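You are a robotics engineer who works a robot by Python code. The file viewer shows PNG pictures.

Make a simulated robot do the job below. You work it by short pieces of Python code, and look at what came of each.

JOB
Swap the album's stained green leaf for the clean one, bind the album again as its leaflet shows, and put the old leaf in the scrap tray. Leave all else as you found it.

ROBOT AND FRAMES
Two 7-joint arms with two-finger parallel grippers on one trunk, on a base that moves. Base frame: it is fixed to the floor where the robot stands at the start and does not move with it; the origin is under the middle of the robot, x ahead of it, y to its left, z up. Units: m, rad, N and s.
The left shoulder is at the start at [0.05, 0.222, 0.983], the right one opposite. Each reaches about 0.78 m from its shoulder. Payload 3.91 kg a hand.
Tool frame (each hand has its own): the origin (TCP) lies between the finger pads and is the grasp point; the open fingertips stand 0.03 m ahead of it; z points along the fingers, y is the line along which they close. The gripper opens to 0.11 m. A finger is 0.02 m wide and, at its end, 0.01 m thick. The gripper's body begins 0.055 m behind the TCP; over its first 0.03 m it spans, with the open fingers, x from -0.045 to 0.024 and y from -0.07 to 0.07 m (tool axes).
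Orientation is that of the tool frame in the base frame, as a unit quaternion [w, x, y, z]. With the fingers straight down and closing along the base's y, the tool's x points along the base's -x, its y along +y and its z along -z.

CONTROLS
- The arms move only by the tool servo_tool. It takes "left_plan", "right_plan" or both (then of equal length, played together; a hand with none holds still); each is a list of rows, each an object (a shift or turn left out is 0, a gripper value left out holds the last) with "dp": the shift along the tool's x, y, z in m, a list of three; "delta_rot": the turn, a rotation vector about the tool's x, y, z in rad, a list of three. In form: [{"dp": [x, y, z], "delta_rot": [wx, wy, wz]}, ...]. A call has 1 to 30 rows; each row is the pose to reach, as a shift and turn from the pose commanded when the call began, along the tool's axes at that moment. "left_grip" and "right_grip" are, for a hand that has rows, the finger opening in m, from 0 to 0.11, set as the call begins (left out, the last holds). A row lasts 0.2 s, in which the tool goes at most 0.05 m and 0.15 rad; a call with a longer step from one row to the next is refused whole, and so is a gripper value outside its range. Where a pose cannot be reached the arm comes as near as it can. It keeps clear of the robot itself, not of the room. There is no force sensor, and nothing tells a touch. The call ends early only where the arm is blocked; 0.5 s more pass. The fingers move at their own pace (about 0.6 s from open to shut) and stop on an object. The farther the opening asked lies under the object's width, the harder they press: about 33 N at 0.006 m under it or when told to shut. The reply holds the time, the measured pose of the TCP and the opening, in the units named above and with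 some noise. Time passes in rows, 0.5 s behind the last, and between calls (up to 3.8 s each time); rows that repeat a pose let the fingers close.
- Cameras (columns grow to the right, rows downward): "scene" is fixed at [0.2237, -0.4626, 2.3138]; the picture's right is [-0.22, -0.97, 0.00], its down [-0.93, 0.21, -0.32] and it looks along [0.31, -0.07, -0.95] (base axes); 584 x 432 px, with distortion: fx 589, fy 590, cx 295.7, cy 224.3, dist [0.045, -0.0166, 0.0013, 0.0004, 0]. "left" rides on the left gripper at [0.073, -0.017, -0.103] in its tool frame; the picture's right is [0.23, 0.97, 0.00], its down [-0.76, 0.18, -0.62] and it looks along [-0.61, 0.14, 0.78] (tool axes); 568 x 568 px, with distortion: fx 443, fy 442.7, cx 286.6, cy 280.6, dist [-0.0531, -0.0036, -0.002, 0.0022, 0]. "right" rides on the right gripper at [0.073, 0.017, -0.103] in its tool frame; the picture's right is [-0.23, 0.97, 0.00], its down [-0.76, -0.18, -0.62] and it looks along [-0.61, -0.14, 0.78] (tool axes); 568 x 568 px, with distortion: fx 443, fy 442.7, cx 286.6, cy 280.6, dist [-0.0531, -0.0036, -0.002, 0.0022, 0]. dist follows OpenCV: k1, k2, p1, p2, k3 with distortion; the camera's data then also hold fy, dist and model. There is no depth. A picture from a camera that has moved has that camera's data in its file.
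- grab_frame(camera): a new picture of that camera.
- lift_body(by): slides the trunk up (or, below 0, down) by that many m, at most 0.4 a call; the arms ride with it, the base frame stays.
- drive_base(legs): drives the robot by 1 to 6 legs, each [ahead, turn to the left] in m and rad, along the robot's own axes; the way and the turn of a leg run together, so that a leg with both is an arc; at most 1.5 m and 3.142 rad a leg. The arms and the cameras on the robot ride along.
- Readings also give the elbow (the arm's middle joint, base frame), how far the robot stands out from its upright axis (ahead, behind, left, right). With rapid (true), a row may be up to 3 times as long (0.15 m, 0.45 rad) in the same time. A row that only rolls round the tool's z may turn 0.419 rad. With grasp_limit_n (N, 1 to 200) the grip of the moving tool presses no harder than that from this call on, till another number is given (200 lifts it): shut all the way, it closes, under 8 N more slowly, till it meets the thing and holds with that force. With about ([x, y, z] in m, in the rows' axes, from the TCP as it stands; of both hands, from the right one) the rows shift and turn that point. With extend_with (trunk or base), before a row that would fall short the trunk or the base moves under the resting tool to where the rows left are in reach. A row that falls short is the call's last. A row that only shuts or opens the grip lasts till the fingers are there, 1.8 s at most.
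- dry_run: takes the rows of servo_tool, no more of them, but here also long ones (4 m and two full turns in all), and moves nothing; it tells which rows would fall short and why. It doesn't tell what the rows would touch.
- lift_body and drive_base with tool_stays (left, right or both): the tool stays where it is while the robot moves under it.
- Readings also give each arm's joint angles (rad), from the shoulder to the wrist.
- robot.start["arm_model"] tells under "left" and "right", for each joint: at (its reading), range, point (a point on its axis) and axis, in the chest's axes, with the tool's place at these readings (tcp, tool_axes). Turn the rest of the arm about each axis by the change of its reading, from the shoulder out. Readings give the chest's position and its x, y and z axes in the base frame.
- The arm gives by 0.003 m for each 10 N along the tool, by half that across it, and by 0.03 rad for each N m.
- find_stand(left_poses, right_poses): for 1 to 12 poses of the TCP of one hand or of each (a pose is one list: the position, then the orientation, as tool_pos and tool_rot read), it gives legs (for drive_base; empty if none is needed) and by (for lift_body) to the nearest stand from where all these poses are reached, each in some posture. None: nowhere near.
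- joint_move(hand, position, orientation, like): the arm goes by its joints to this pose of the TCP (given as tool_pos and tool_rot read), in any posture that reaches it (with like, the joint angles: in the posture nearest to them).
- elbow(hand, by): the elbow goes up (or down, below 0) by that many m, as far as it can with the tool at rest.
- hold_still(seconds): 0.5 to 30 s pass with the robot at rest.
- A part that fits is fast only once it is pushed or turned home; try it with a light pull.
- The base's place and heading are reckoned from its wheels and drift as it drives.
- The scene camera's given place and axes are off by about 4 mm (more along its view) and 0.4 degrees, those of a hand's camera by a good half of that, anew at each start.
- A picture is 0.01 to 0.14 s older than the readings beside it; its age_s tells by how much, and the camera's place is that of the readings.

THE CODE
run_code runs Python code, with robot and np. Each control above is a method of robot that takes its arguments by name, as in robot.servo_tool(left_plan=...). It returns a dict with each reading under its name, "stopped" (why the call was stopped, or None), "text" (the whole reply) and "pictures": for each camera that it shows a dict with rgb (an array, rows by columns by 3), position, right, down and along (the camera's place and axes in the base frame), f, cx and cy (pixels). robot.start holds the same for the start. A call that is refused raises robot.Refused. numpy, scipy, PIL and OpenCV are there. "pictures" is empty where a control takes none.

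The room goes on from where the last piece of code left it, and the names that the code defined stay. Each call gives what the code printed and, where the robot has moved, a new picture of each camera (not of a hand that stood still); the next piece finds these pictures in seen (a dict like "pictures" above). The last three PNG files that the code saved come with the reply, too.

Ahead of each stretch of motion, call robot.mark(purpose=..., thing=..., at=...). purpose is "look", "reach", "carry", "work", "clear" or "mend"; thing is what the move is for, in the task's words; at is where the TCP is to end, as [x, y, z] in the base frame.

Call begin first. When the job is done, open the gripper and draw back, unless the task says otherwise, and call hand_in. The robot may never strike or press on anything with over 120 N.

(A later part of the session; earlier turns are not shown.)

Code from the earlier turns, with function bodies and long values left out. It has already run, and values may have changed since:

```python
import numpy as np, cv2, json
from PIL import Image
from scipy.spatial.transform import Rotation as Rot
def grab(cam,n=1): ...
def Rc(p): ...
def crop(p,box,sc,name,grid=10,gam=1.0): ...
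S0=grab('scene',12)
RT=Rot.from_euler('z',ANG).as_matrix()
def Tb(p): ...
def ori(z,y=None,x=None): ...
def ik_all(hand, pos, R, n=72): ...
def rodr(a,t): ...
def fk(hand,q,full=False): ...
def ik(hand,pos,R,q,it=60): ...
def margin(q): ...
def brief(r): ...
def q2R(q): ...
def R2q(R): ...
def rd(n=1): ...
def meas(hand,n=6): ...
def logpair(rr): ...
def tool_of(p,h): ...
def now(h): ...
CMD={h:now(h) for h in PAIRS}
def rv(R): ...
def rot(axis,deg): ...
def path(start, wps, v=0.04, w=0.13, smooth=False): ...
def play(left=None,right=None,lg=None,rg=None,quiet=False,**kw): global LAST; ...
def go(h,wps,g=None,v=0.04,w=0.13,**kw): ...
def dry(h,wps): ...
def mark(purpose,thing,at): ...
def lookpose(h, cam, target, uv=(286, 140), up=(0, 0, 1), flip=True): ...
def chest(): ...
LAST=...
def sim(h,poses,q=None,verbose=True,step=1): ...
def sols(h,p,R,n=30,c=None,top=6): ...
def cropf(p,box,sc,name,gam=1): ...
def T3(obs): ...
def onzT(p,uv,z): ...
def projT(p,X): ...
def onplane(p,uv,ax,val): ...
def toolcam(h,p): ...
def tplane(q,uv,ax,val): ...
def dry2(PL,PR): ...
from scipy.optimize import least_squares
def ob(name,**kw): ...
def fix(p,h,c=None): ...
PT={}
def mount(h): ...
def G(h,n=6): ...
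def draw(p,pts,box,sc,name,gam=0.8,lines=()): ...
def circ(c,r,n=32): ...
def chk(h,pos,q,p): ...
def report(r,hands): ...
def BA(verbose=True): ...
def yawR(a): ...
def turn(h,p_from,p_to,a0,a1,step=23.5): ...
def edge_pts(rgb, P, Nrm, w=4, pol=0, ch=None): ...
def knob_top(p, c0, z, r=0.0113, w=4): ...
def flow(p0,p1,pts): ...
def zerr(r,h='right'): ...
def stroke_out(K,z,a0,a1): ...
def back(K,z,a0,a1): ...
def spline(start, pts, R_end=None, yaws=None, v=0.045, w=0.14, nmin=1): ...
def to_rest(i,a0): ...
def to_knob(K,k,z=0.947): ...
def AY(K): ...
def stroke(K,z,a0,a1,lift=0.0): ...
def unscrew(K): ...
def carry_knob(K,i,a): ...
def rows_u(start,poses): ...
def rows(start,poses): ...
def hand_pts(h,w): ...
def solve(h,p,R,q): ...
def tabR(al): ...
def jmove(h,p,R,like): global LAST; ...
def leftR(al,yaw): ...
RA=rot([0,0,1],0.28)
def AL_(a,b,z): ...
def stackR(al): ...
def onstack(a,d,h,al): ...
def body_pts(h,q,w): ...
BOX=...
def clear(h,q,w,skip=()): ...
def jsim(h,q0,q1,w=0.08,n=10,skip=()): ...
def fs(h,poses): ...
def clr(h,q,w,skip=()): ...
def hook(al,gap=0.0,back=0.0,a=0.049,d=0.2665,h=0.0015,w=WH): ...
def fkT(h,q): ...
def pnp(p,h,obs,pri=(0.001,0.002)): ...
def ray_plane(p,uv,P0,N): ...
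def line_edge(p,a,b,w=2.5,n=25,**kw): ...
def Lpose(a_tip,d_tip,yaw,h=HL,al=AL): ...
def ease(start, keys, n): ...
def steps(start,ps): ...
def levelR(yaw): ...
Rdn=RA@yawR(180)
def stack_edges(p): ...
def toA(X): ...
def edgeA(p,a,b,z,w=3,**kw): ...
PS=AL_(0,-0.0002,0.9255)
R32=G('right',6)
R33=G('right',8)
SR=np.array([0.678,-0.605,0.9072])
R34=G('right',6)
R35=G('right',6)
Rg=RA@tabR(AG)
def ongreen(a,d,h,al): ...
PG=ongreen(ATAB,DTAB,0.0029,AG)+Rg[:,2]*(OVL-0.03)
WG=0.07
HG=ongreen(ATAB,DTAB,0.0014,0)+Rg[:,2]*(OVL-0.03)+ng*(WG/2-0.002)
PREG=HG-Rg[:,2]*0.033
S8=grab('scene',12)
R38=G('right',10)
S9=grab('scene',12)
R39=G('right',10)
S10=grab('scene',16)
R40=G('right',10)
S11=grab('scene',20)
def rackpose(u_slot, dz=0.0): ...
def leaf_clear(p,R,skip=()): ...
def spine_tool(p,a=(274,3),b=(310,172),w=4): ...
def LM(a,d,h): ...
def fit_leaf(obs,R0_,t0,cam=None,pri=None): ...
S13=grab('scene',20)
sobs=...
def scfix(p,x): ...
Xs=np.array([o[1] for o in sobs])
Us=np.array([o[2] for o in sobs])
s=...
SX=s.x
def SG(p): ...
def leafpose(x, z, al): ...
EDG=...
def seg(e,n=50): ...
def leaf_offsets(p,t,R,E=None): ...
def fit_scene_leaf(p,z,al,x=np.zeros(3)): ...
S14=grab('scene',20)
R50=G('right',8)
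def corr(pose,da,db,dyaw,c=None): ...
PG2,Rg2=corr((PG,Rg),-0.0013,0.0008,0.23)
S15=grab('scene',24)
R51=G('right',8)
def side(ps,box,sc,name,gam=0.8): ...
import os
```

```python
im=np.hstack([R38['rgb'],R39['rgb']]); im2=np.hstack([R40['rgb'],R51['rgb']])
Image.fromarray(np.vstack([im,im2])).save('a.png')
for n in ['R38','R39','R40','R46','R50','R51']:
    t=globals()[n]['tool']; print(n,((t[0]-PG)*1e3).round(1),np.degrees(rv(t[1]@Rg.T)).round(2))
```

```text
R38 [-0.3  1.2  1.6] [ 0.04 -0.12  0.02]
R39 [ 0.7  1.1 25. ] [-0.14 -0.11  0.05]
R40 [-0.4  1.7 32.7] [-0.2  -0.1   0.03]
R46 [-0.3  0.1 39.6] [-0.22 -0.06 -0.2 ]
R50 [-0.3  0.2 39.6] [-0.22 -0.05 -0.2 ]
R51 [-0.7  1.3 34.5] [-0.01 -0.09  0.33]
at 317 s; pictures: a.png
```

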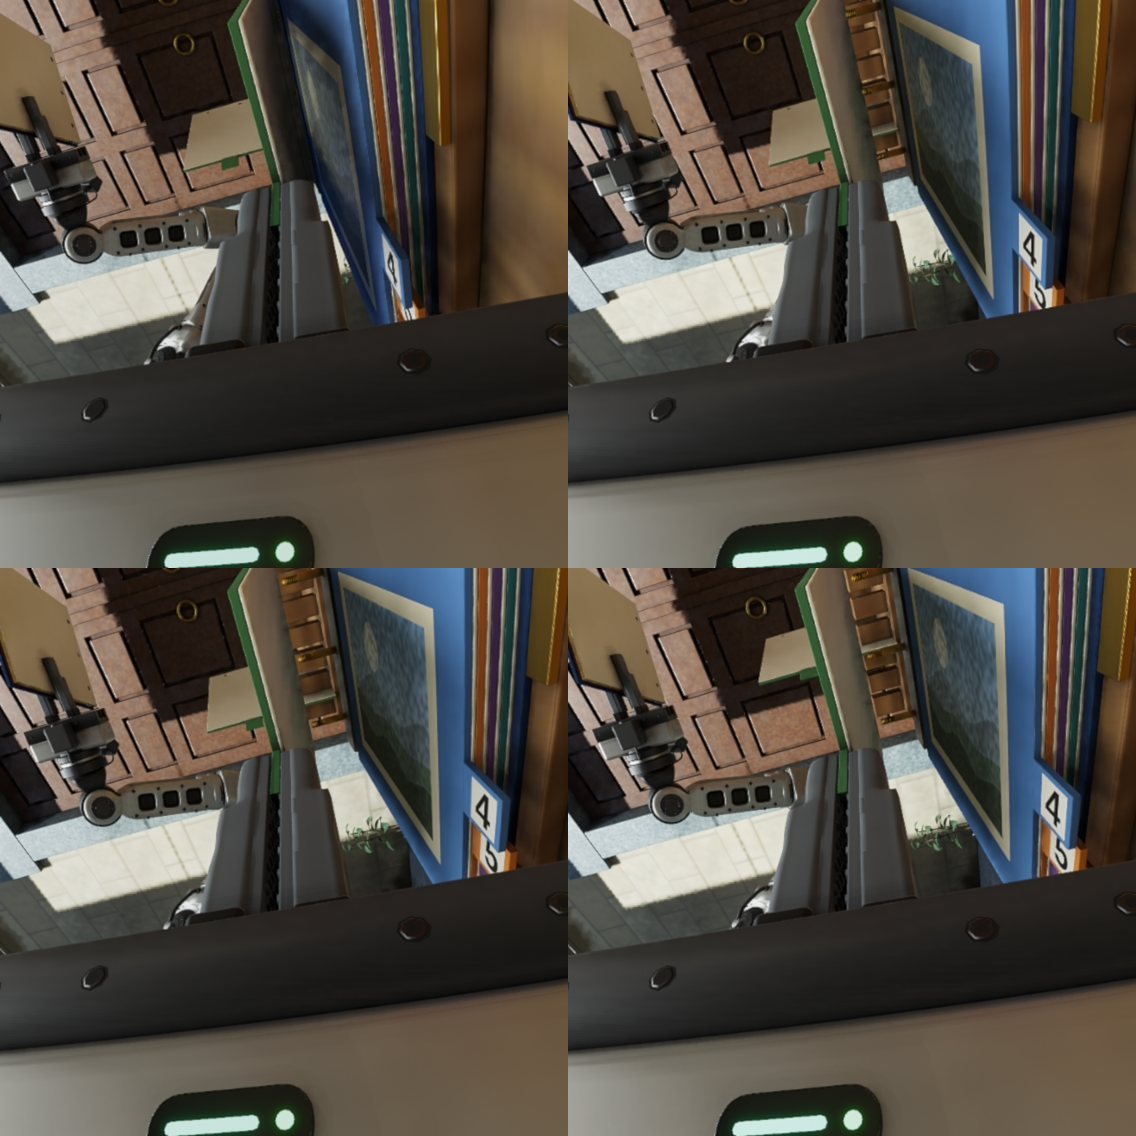

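```python
def relpose(p0,p1,feats,base):
    # feats: (pixel, 3D point in table frame or distance); base: tool pose taken for p0
    t,Rm=mount('right')
    X=[];uv=[]
    for px,kind in feats:
        px=np.array(px,float)
        if kind[0]=='z': X.append(onzT(p0,px,kind[1]))
        else:
            c=Tb(p0['position']); d=onzT(p0,px,c[2]+1)-c
            d2=onzT(p0,px,c[2]-1)-c
            d=d if d@(RT.T@np.array(p0['along']))>0 else d2
            X.append(c+d*(kind[1]-c[1])/d[1])
        uv.append(px)
    X=np.array(X);uv=np.array(uv); uv1=uv+flow(p0,p1,uv)
    tp=p0['tool'][0]
    def f(d):
        Q=Rot.from_rotvec(d[3:]).as_matrix()
        Y=(X-tp-d[:3])@Q+tp
        return ((projT(p0,Y)-uv1)/0.2).ravel()
    s=least_squares(f,np.zeros(6),x_scale=1e-3,loss='soft_l1')
    return (s.x[:3]*1e3).round(2),np.degrees(s.x[3:]).round(3),np.abs(s.fun*.2).reshape(-1,2).max(1).round(1)
FE=[((433,40),('z',0.8938)),((438,293),('z',0.8938)),((342,14),('z',0.8938)),((372,78),('z',0.8938)),((485,240),('z',0.8938)),((471,193),('z',0.8938)),((490,290),('z',0.8893)),
    ((300,91),('v',-0.1364)),((313,156),('v',-0.1367)),((286,14),('v',-0.1361)),((332,82),('v',-0.1364)),((529,108),('z',0.8751)),
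    ((186,42),('v',3.0)),((143,72),('v',3.0)),((175,138),('v',3.0)),((170,188),('v',3.0)),((125,160),('v',3.0)),((90,75),('v',3.0)),((38,300),('v',3.0)),((370,265),('v',2.0))]
for n in ['R39','R46','R50','R51']: print(n,relpose(R40,globals()[n],FE,None))
print('in hand'); pts=[(232,24),(247,10),(246,25),(270,182),(277,224),(241,22)]
print(flow(R40,R51,pts).round(2)); print(flow(R39,R51,pts).round(2)); print(flow(R38,R51,pts).round(2)); print(flow(R50,R51,pts).round(2))
side([R39,R40,R51],(220,0,290,70),7,'a.png',gam=0.7)
```

```text
R39 (array([ 0.09, -0.78, -7.21]), array([-0.005, -0.043, -0.012]), array([0.9, 0.7, 0.5, 0.9, 0.1, 0.4, 0.7, 5.7, 7.8, 5.9, 2.2, 0.4, 0.1, 0.2, 0.1, 0. , 0.1, 0.1, 0.1, 0.3]))
R46 (array([-0.41, -0.16,  5.21]), array([-0.124,  0.172, -0.193]), array([ 0.5,  0.3,  0.4,  0.9,  0.1,  0.2,  0.3, 50.5,  5. ,  0.6,  0.8,  0.1, 30.9, 39.8,  0.3,  0.2,  0.4,  0.5,  0.1,  0.5]))
R50 (array([-0.41, -0.13,  5.19]), array([-0.131,  0.186, -0.189]), array([ 0.6,  0.5,  0.4,  1.4,  0.1,  0.2,  0.3, 51. ,  5. ,  0.7,  0.9,  0.1, 29.5, 39.6,  0.4,  0.3,  0.4,  0.6,  0.1,  0.6]))
R51 (array([-1.12,  0.16,  0.58]), array([0.158, 0.059, 0.282]), array([  0.3,   0.2,   0.7,   0.5,   0. ,   0.1,   0. ,  61.8,   0.8,   0.5,   0.4,   0.1,  27.7, 104.5,   0.1,   0.1,   0.2,   0.1,   0.1,   0.2]))
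in hand
[[-37.98  81.76]
 [-17.34  54.98]
 [-44.77  80.44]
 [ -0.64  -1.81]
 [ -0.34  -0.46]
 [-41.64  78.02]]
[[-37.84  81.69]
 [-12.07  56.12]
 [ -0.61  -1.94]
 [ -0.66  -1.85]
 [ -0.3   -0.5 ]
 [-40.86  78.79]]
[[  -0.97   -1.81]
 [   1.83  -84.9 ]
 [  -1.85  -99.13]
 [  22.98  -46.31]
 [  -0.37   -0.25]
 [  -1.53 -100.99]]
[[-0.06 -0.05]
 [ 0.06 -0.15]
 [-0.04 -0.08]
 [-1.06 -3.79]
 [-0.13  0.16]
 [-0.03 -0.05]]
at 317 s; pictures: _t.png, a.png
```

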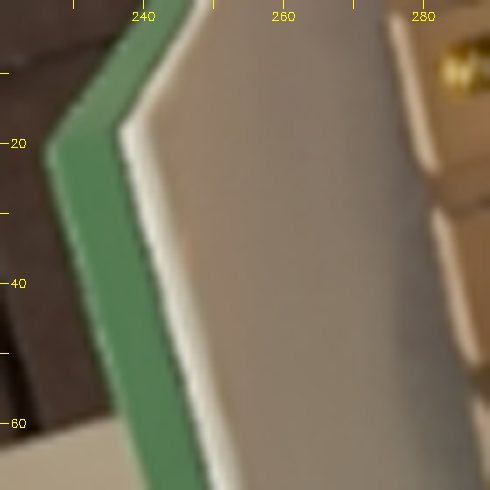

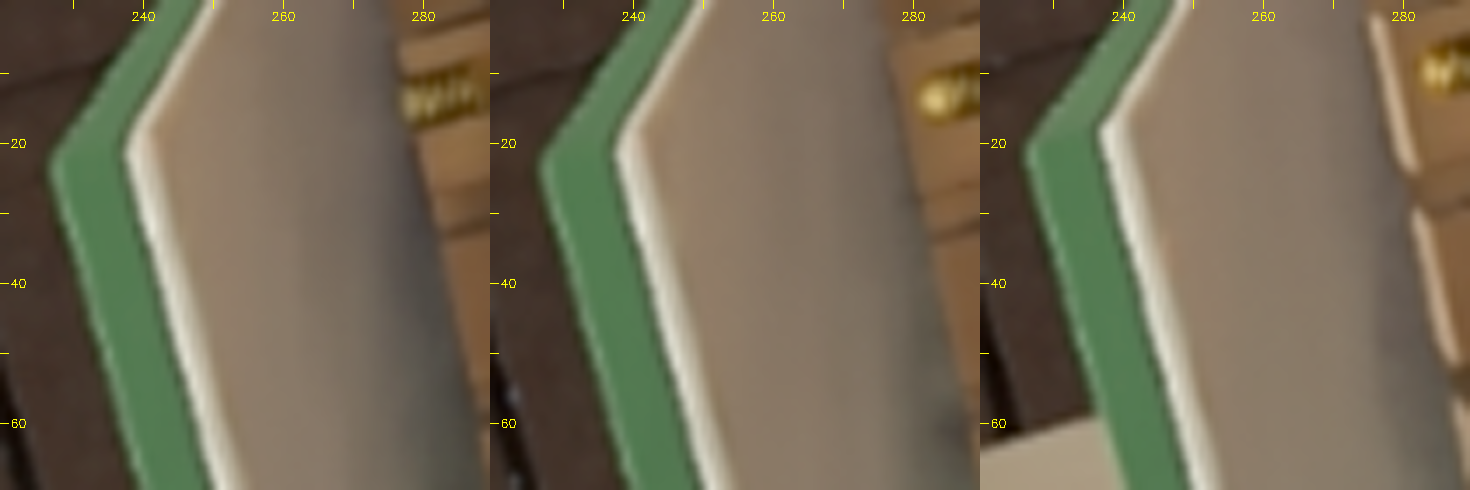

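```python
PG3=PG+[0.0002,0.0008,0]; Rg3=rot([0,0,1],-0.02)@Rg
play(right=ease(CMD['right'],[(PG3+[0,0,0.0315],Rg3)],3))
S16=grab('scene',24); R52=G('right',8)
print(fit_scene_leaf(S16,0.8938+0.0311,7.15))
FE2=[f for f in FE if f[0] not in [(300,91),(186,42),(143,72),(313,156),(286,14)]]
print(relpose(R40,R52,FE2,None)); print(relpose(R40,R51,FE2,None))
def side(ps,box,sc,name,gam=0.8):
    ims=[]
    for p in ps:
        crop(p,box,sc,'/tmp/_t.bmp',gam=gam); ims.append(np.array(Image.open('/tmp/_t.bmp')))
    Image.fromarray(np.hstack(ims)).save(name)
side([S10,S11,S16],(165,205,205,295),10,'a.png')
side([R39,R40,R52],(265,0,355,190),5,'b.png',gam=0.6)
```

```text
t=320.2
 right cmd [ 0.7419 -0.393   0.9615] err pic [-0.1  0.7  0.6] rd [-0.9  0.7  0.5] rot [-0.  -0.1  0.4] open 0.0020 q [ 1.26  0.94 -1.71  1.43 -0.03  1.04 -0.41]
(array([-2.1 , -1.03,  0.37]), {'winL': np.float64(-0.0), 'winR': np.float64(0.0), 'winT': np.float64(0.26), 'winB': np.float64(-0.24), 'matL': np.float64(-0.0)})
(array([-0.27,  0.3 , -1.55]), array([0.184, 0.014, 0.251]), array([0.2, 0.1, 0.2, 0.1, 0.1, 0.2, 0.1, 0.3, 0.2, 0.1, 0. , 0. , 0.1, 0. , 0. ]))
(array([-1.18,  0.14,  0.57]), array([0.176, 0.034, 0.261]), array([0.3, 0.1, 0.8, 0.5, 0. , 0.1, 0.1, 0.3, 0.1, 0. , 0.1, 0.2, 0.1, 0.1, 0.1]))
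at 325 s; pictures: scene, a.png, b.png
```

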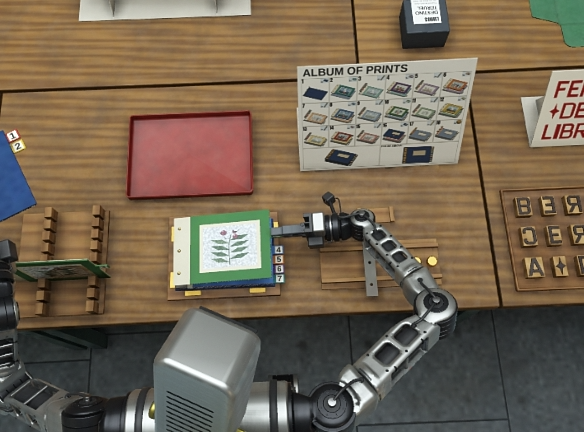

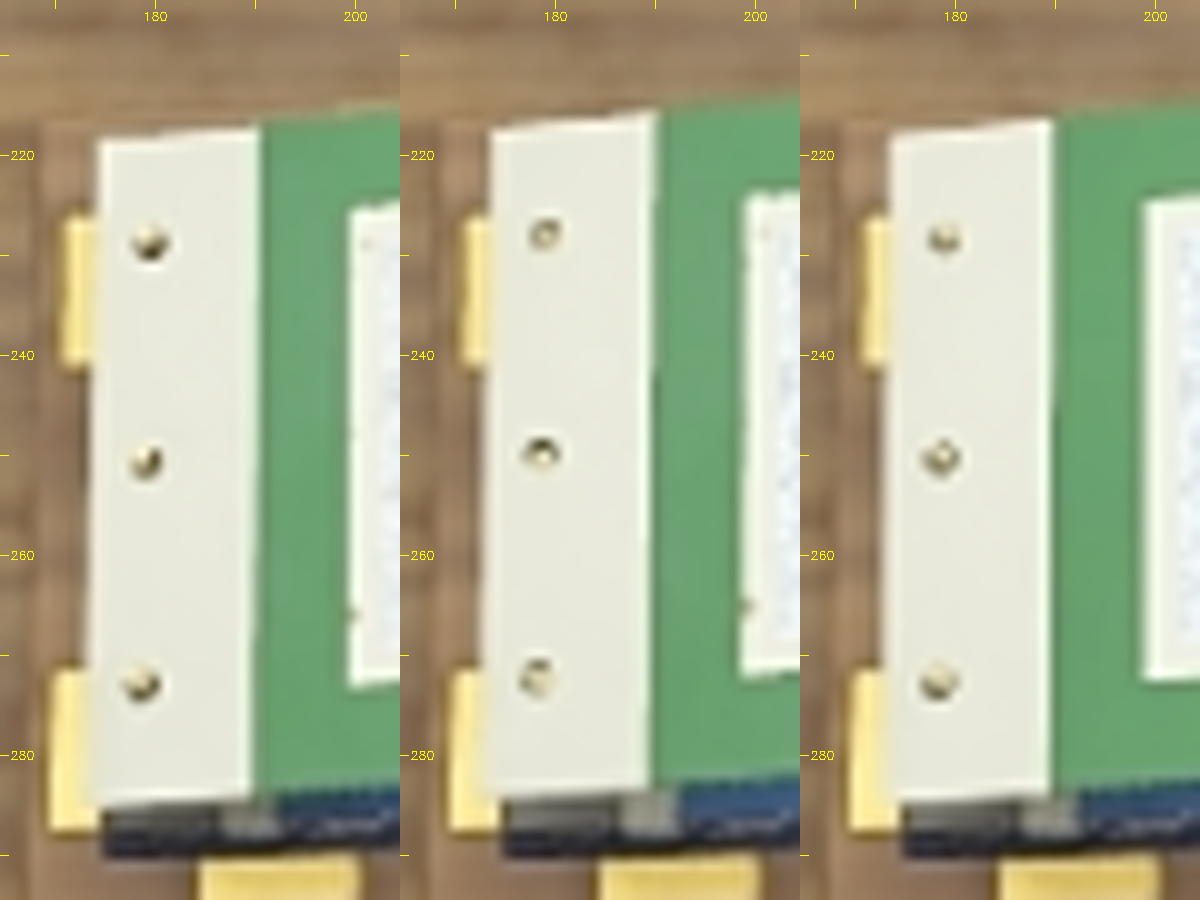

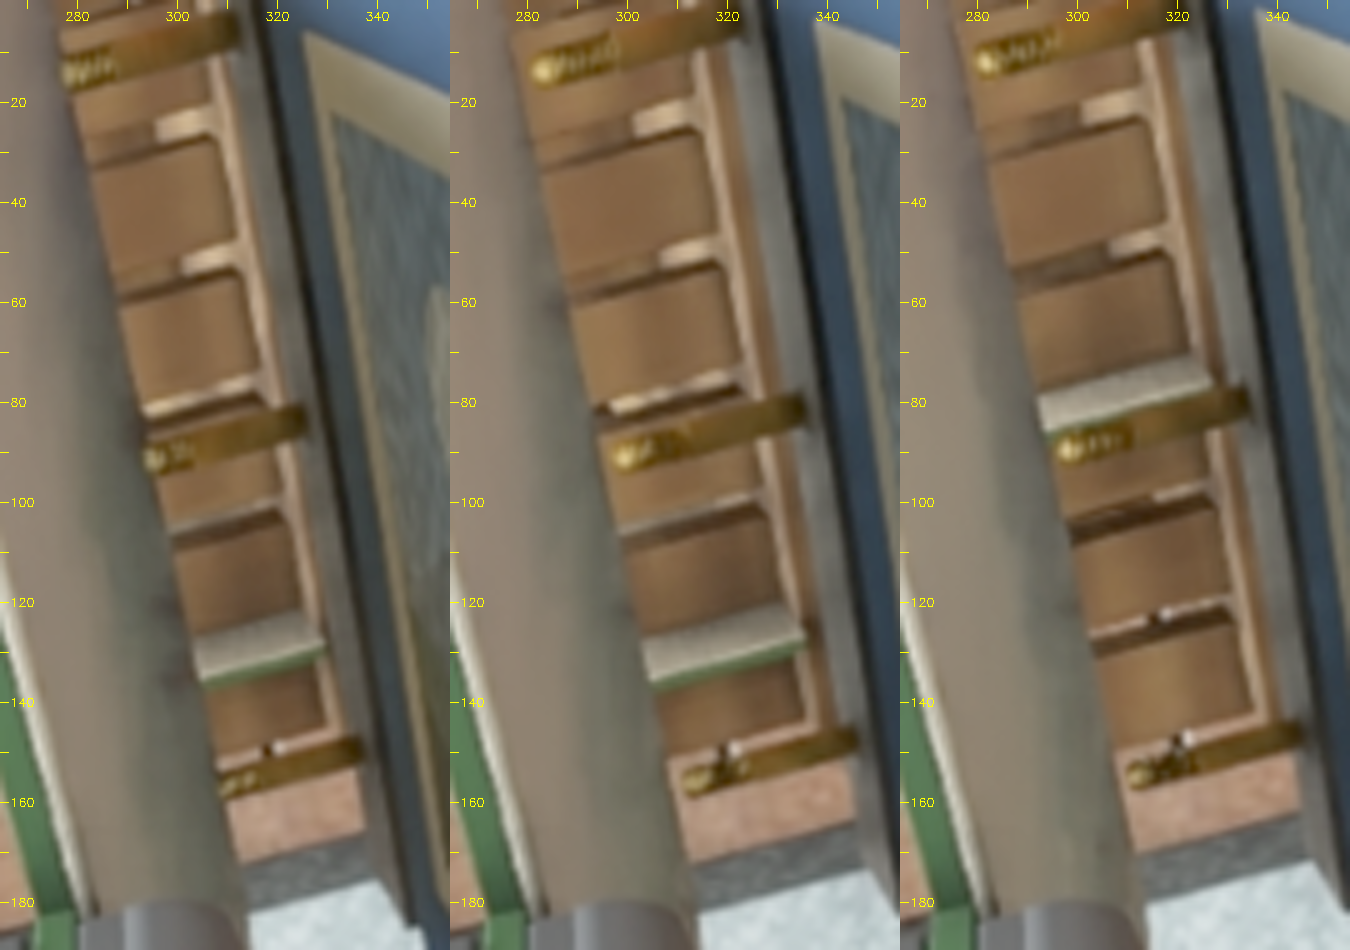

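```python
PG4=PG3+[0.0005,0,0]
play(right=ease(CMD['right'],[(PG4+[0,0,0.030],Rg3),(PG4+[0,0,0.020],Rg3)],7))
S17=grab('scene',16); R53=G('right',8)
print(fit_scene_leaf(S17,0.8938+0.0196,7.15))
side([S10,S16,S17],(165,205,205,295),10,'a.png')
side([R39,R52,R53],(215,0,345,200),3.5,'b.png',gam=0.6)
```

```text
t=328.9
 right cmd [ 0.7424 -0.393   0.95  ] err pic [-0.3  0.9  1.6] rd [0.9 0.4 0.4] rot [-0.1 -0.1 -0.2] open 0.0020 q [ 1.24  0.93 -1.71  1.41 -0.03  1.03 -0.43]
(array([ 1.14, -1.32, -0.37]), {'winL': np.float64(-0.0), 'winR': np.float64(-0.25), 'winT': np.float64(0.13), 'winB': np.float64(-0.25), 'matL': np.float64(0.25)})
at 333 s; pictures: scene, right, a.png, b.png
```

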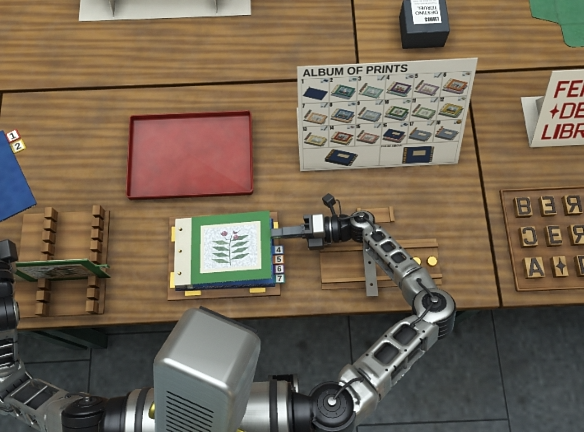

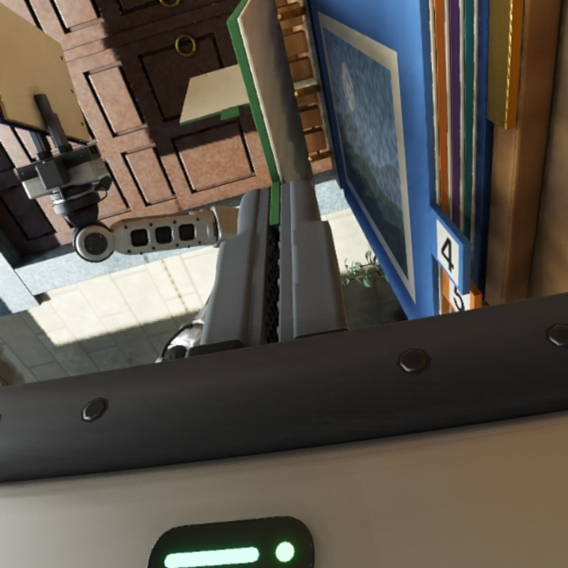

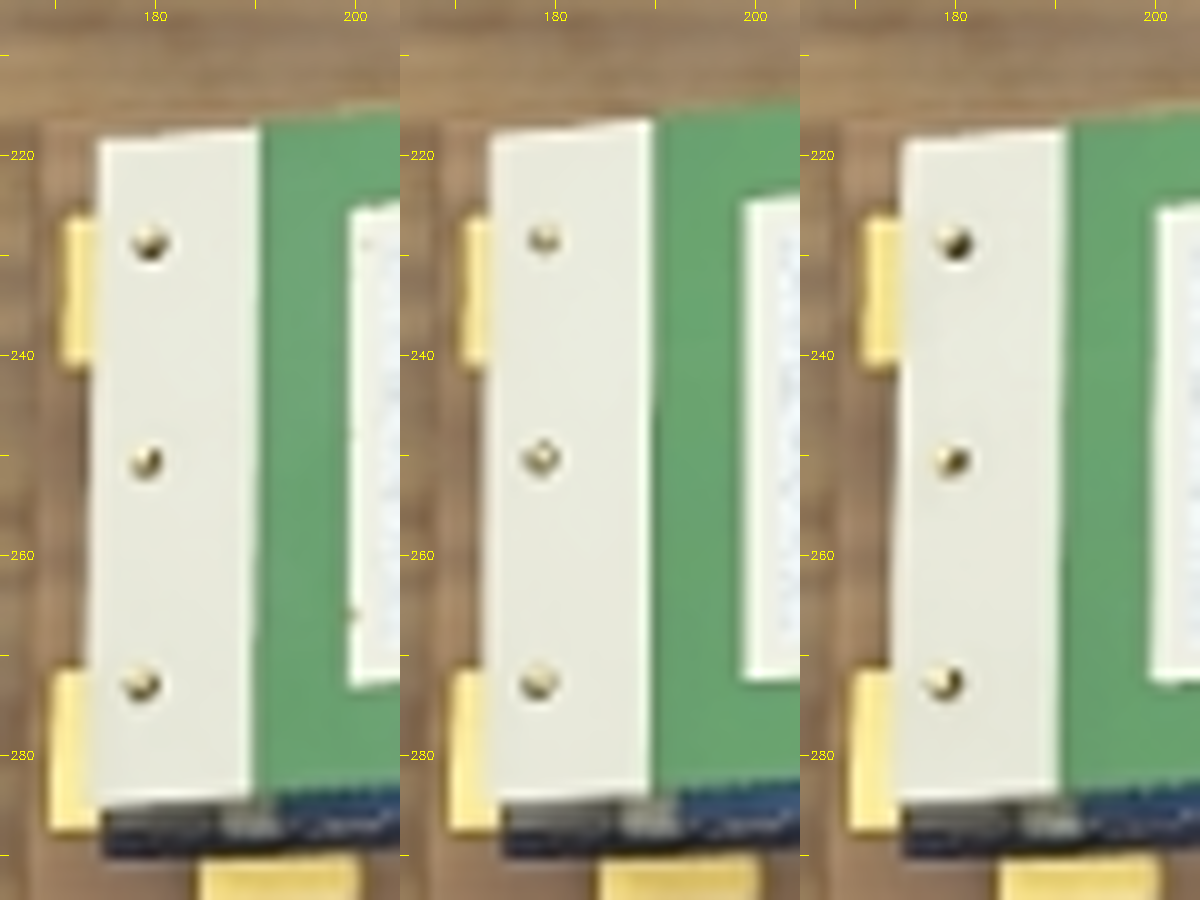

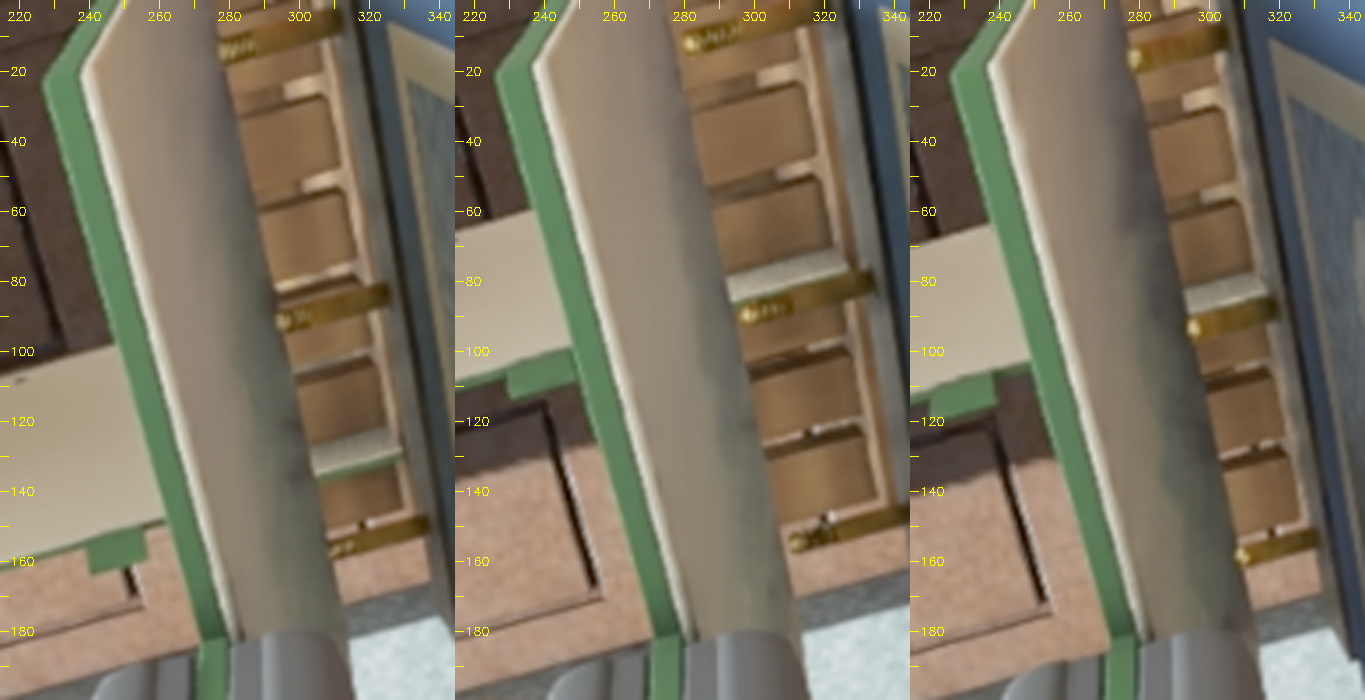

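```python
PG5=PG+[-0.0001,0.0007,0]
r=play(right=ease(CMD['right'],[(PG5,Rg3)],6))
R54=G('right',4); print(flow(R53,R54,[(232,24),(241,22),(277,224)]).round(2))
assert abs(zerr(r))<0.003 and np.abs(flow(R53,R54,[(241,22)])).max()<3
mark('clear','clean green leaf',PREG)
play(right=path(CMD['right'],[(HG,Rg,0.0008)])+[(HG,Rg)]+ease((HG,Rg),[(PREG,Rg)],4),rg=WG)
S18=grab('scene',16); R55=G('right',4)
print(fit_scene_leaf(S18,0.8938,0.0))
crop(S18,(160,200,300,305),7,'a.png')
```

```text
t=336.4
 right cmd [ 0.7416 -0.3931  0.93  ] err pic [-0.5 -0.4  0.5] rd [-0.2 -0.2 -0.5] rot [ 0.   0.1 -0.1] open 0.0020 q [ 1.19  0.91 -1.7   1.36 -0.02  1.05 -0.48]
[[-0.05 -0.  ]
 [-0.13  0.04]
 [-0.01 -0.15]]
t=339.8
 right cmd [ 0.7418 -0.4249  0.9328] err pic [-1.5 -0.5  0.7] rd [-0.4  0.6  0.3] rot [-0.1 -0.1 -0.2] open 0.0696 q [ 1.22  0.95 -1.74  1.33 -0.    1.13 -0.49]
(array([ 0.12, -1.03, -0.27]), {'winL': np.float64(-0.49), 'winR': np.float64(0.25), 'winT': np.float64(0.0), 'winB': np.float64(0.0), 'matL': np.float64(0.24)})
at 343 s; pictures: scene, right, a.png
```

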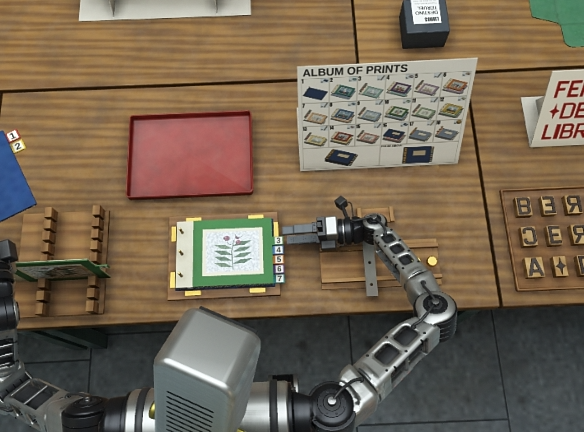

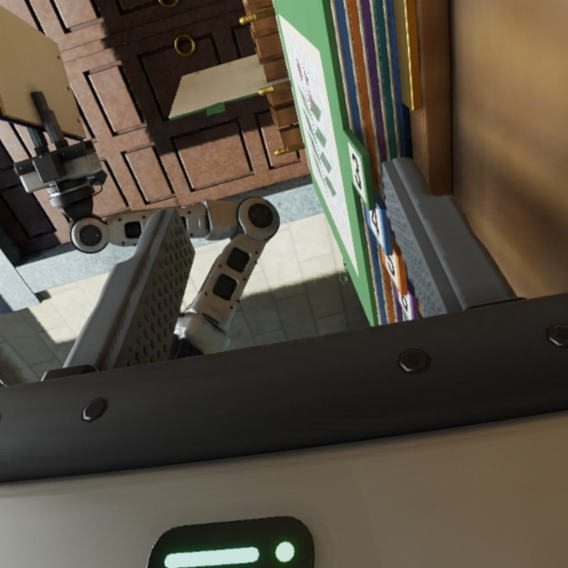

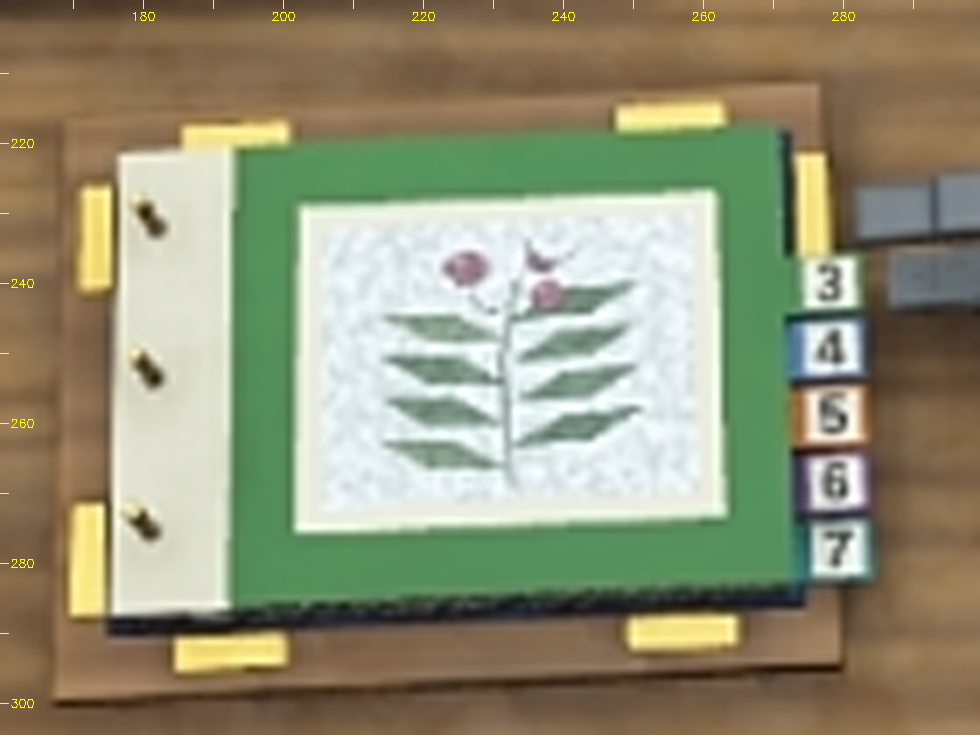

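```python
BOX.pop('leaf')
keys=[(np.array([0.735,-0.462,0.958]),tabR(25)),(np.array([0.70,-0.56,0.975]),tabR(68)),(SR+[0,0,0.04],Rdn),(SR,Rdn)]
ps=ease(CMD['right'],keys,18); print(steps(CMD['right'],ps))
q=np.array(LAST['right_joint angles'])
for p,R in ps:
    q,e=solve('right',p,R,q); print(p.round(3),'%.4f'%e,q.round(2),clear('right',q,0.04))
print(robot.dry_run(right_plan=rows(CMD['right'],ps))['text'][:400])
Image.fromarray(np.vstack([np.hstack([R32['rgb'],R33['rgb']]),np.hstack([R34['rgb'],R35['rgb']])])).save('a.png')
for n in ['R31','R32','R33','R34','R35']: print(n,globals()[n]['tool'][0].round(4))
```

```text
(np.float64(0.022892847601074462), np.float64(0.1345681575025045))
[ 0.742 -0.427  0.934] 0.0000 [ 1.23  0.96 -1.75  1.33 -0.02  1.13 -0.48] rest 0.006
[ 0.741 -0.432  0.939] 0.0000 [ 1.27  0.98 -1.77  1.36 -0.05  1.11 -0.44] rest 0.013
[ 0.739 -0.44   0.946] 0.0000 [ 1.33  1.02 -1.8   1.4  -0.12  1.08 -0.37] rest 0.025
[ 0.737 -0.452  0.954] 0.0000 [ 1.42  1.06 -1.84  1.45 -0.22  1.06 -0.28] rest 0.040
[ 0.734 -0.465  0.959] 0.0000 [ 1.51  1.09 -1.89  1.49 -0.33  1.05 -0.18] rest 0.046
[ 0.73  -0.479  0.963] 0.0000 [ 1.6   1.12 -1.93  1.53 -0.45  1.05 -0.08] rest 0.043
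[ 0.726 -0.493  0.966] 0.0000 [ 1.68  1.15 -1.98  1.57 -0.57  1.06  0.01] rest 0.044
[ 0.721 -0.508  0.969] 0.0000 [ 1.76  1.17 -2.01  1.61 -0.69  1.08  0.1 ] rest 0.047
[ 0.715 -0.522  0.972] 0.0000 [ 1.83  1.19 -2.05  1.64 -0.81  1.11  0.19] rest 0.050
[ 0.71  -0.537  0.974] 0.0000 [ 1.89  1.21 -2.08  1.68 -0.92  1.15  0.27] rest 0.052
[ 0.704 -0.55   0.975] 0.0000 [ 1.95  1.22 -2.1   1.72 -1.03  1.2   0.34] rest 0.055
[ 0.698 -0.564  0.975] 0.0000 [ 1.99  1.23 -2.13  1.75 -1.13  1.24  0.41] strip 0.056
[ 0.691 -0.58   0.972] 0.0000 [ 2.03  1.24 -2.16  1.8  -1.26  1.29  0.48] strip 0.055
[ 0.683 -0.595  0.964] 0.0000 [ 2.06  1.24 -2.19  1.85 -1.39  1.33  0.55] strip 0.051
[ 0.679 -0.604  0.953] 0.0000 [ 2.05  1.23 -2.22  1.88 -1.47  1.34  0.59] strip 0.042
[ 0.678 -0.605  0.938] 0.0000 [ 2.02  1.23 -2.24  1.87 -1.5   1.3   0.6 ] strip 0.027
[ 0.678 -0.605  0.915] 0.0000 [ 1.97  1.21 -2.26  1.86 -1.52  1.24  0.6 ] rest 0.005
[ 0.678 -0.605  0.907] 0.0001 [ 1.96  1.21 -2.27  1.86 -1.53  1.21  0.61] rest 0.000
every row is in reach
R31 [ 0.7164 -0.1367  0.9255]
R32 [ 0.7157 -0.1362  0.9247]
R33 [ 0.7168 -0.1364  0.9576]
R34 [ 0.6773 -0.604   0.9094]
R35 [ 0.6785 -0.6059  0.9072]
at 345 s; pictures: scene, a.png
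```

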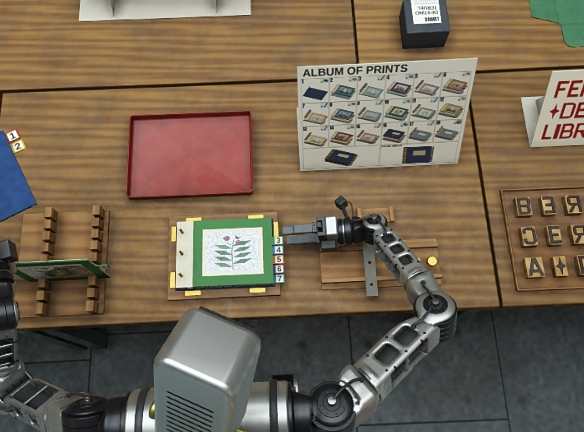

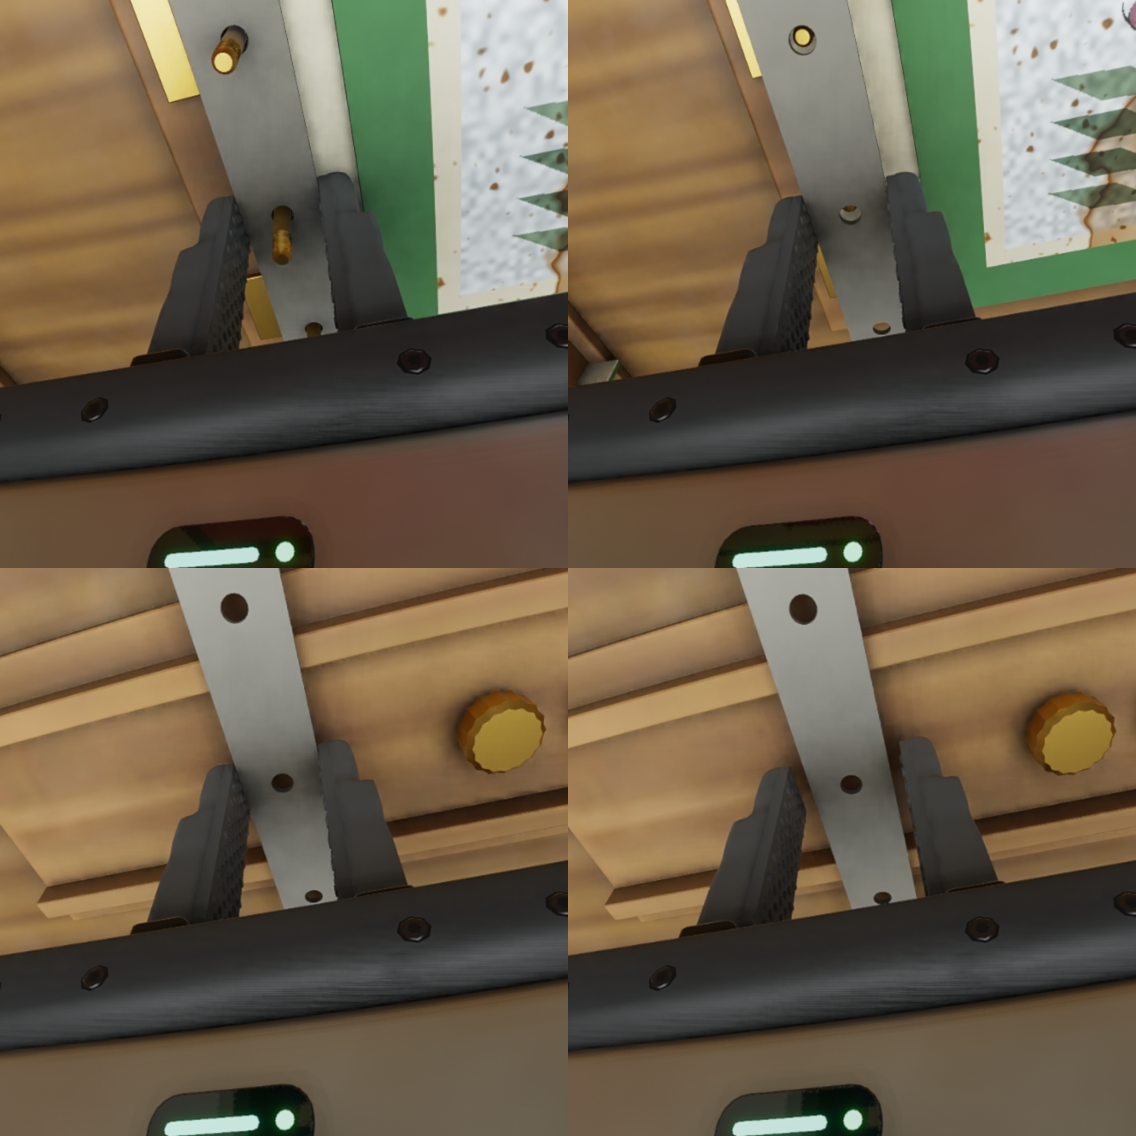

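```python
mark('reach','grey spacer strip',SR)
ps=ease(CMD['right'],keys[:-1]+[(SR+[0,0,0.012],Rdn)],17)
ps=ease(CMD['right'],keys,20)
play(right=ps,rg=0.036)
R56=G('right',6)
print(flow(R35,R56,[(235,41),(283,216),(314,329),(503,168),(300,85)]).round(2))
Image.fromarray(np.hstack([R35['rgb'],R56['rgb']])).save('a.png')
```

```text
t=349.7
 right cmd [ 0.678  -0.605   0.9072] err pic [-0.   0.8  0.6] rd [ 0.3 -0.1  0.3] rot [-0.   0.1 -0.1] open 0.0360 q [ 1.83  1.23 -2.12  1.85 -1.57  1.26  0.61]
[[-6.08 -4.18]
 [-4.25 -3.64]
 [-3.13 -2.87]
 [-7.91 -1.65]
 [-5.   -2.31]]
at 351 s; pictures: scene, right, a.png
```

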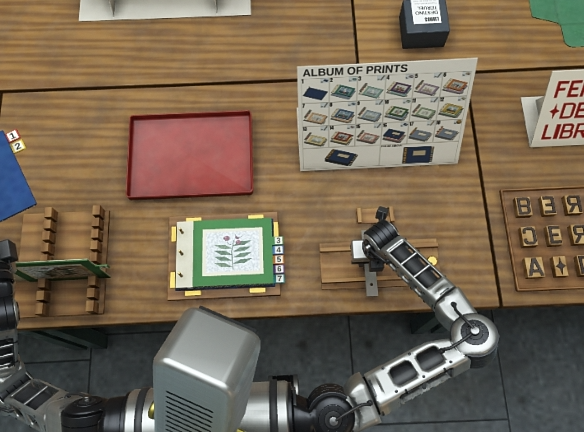

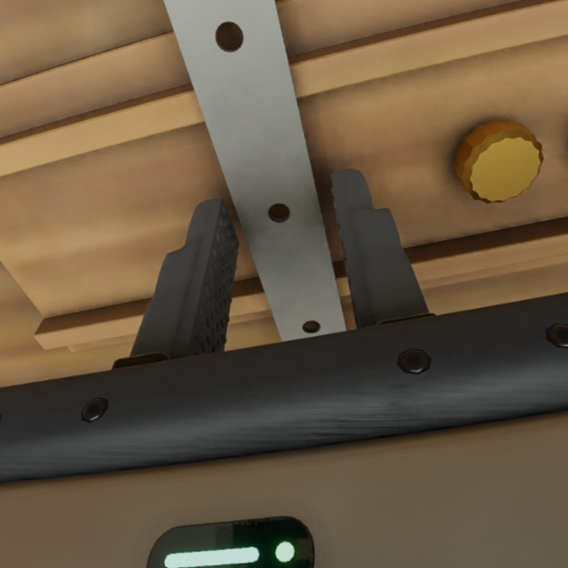

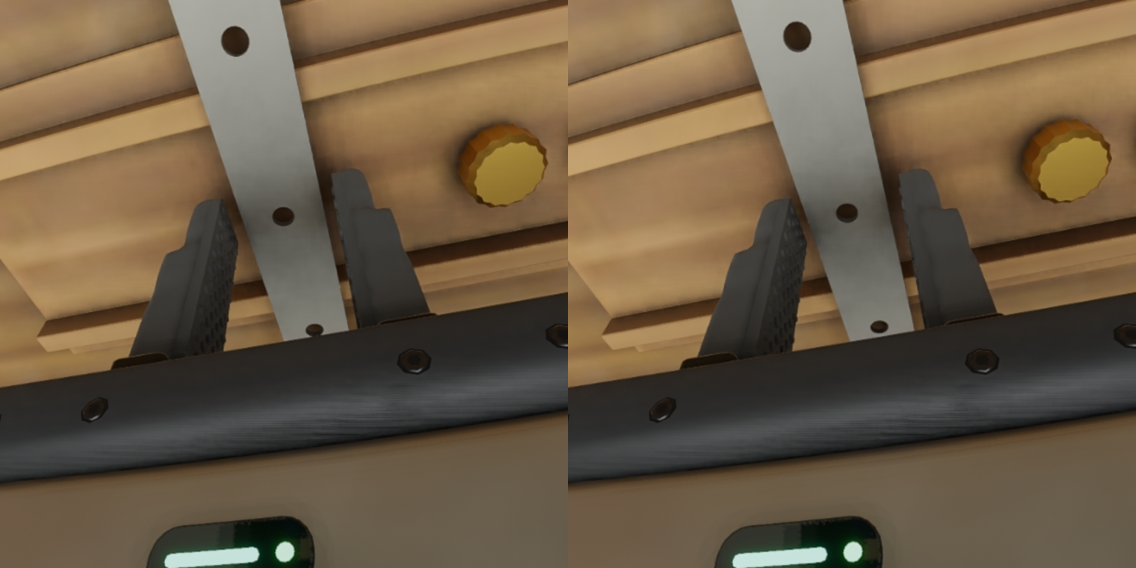

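```python
r=play(right=[(SR,Rdn)]*4,rg=0.018,grasp_limit_n=18)
R57=G('right',6); HP=[(234,39.5),(282,214.7),(313,327.5)]
print(flow(R34,R57,HP).round(2))
assert 0.021<r['right_opening']<0.0265
keys=[(SR+[0,0,0.03],Rdn),(np.array([0.688,-0.50,0.975]),Rdn),(np.array([0.712,-0.20,0.978]),Rdn),(PS+[0,0,0.046],Rdn),(PS+[0,0,0.035],Rdn)]
ps=ease(CMD['right'],keys,22); print(steps(CMD['right'],ps))
print(robot.dry_run(right_plan=rows(CMD['right'],ps))['text'][:300])
mark('carry','grey spacer strip',PS)
play(right=ps)
R58=G('right',8)
print(flow(R33,R58,HP).round(2))
Image.fromarray(np.hstack([R33['rgb'],R58['rgb']])).save('a.png')
side([R33,R58],(205,10,265,70),9,'b.png',gam=0.7)
side([R33,R58],(260,190,340,345),6,'c.png',gam=0.7)
```

```text
t=354.1
 right cmd [ 0.678  -0.605   0.9072] err pic [-0.3  0.8  0.8] rd [0.1 0.2 0.7] rot [-0.   0.1 -0.1] open 0.0269 q [ 1.83  1.23 -2.12  1.85 -1.57  1.26  0.61]
[[133.7  222.01]
 [ -0.46  -1.8 ]
 [ -0.09  -1.16]]
Traceback (most recent call last):
  File "code111", line 4, in <module>
    assert 0.021<r['right_opening']<0.0265
           ^^^^^^^^^^^^^^^^^^^^^^^^^^^^^^^
AssertionError
at 355 s; pictures: scene, right
```

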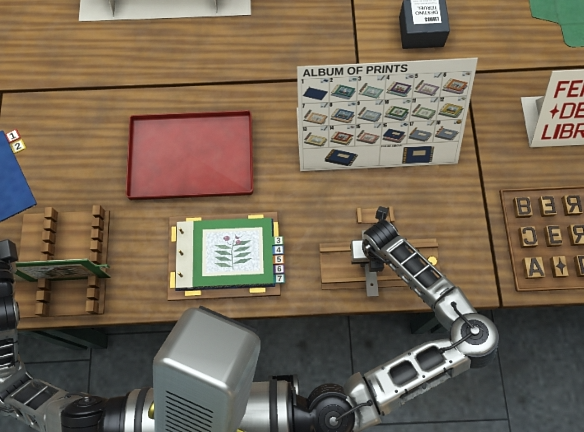

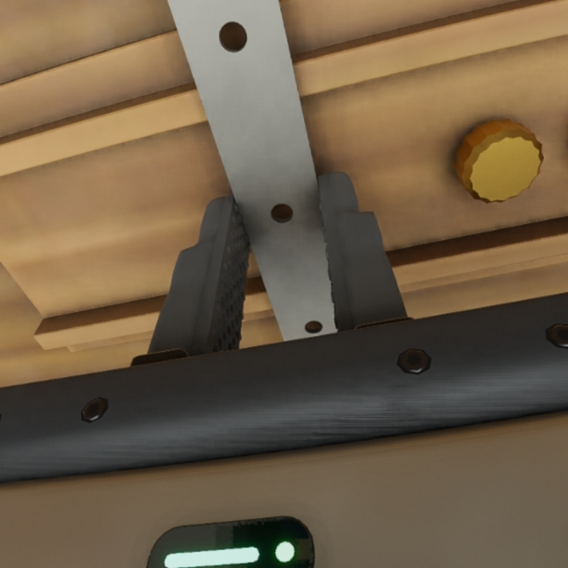

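```python
PS2=PS+[-0.0005,0,0]
keys=[(SR+[0,0,0.03],Rdn),(np.array([0.688,-0.50,0.975]),Rdn),(np.array([0.712,-0.20,0.978]),Rdn),(PS2+[0,0,0.046],Rdn),(PS2+[0,0,0.034],Rdn)]
ps=ease(CMD['right'],keys,22); print(steps(CMD['right'],ps))
t=robot.dry_run(right_plan=rows(CMD['right'],ps))['text']; assert 'short' not in t,t
mark('carry','grey spacer strip',PS2)
play(right=ps)
R58=G('right',8)
Image.fromarray(np.hstack([R33['rgb'],R58['rgb']])).save('a.png')
side([R33,R58],(205,10,265,70),9,'b.png',gam=0.7)
side([R33,R58],(260,190,340,345),6,'c.png',gam=0.7)
```

```text
(np.float64(0.037172190545662925), np.float64(0.0))
t=362.0
 right cmd [ 0.7154 -0.1366  0.9595] err pic [-0.8  0.5  1.5] rd [-1.9 -1.2 -0.1] rot [-0.   0.1 -0.2] open 0.0269 q [ 1.74 -0.17 -1.86  1.13 -1.27  1.36  1.25]
at 363 s; pictures: scene, right, a.png, b.png, c.png
```

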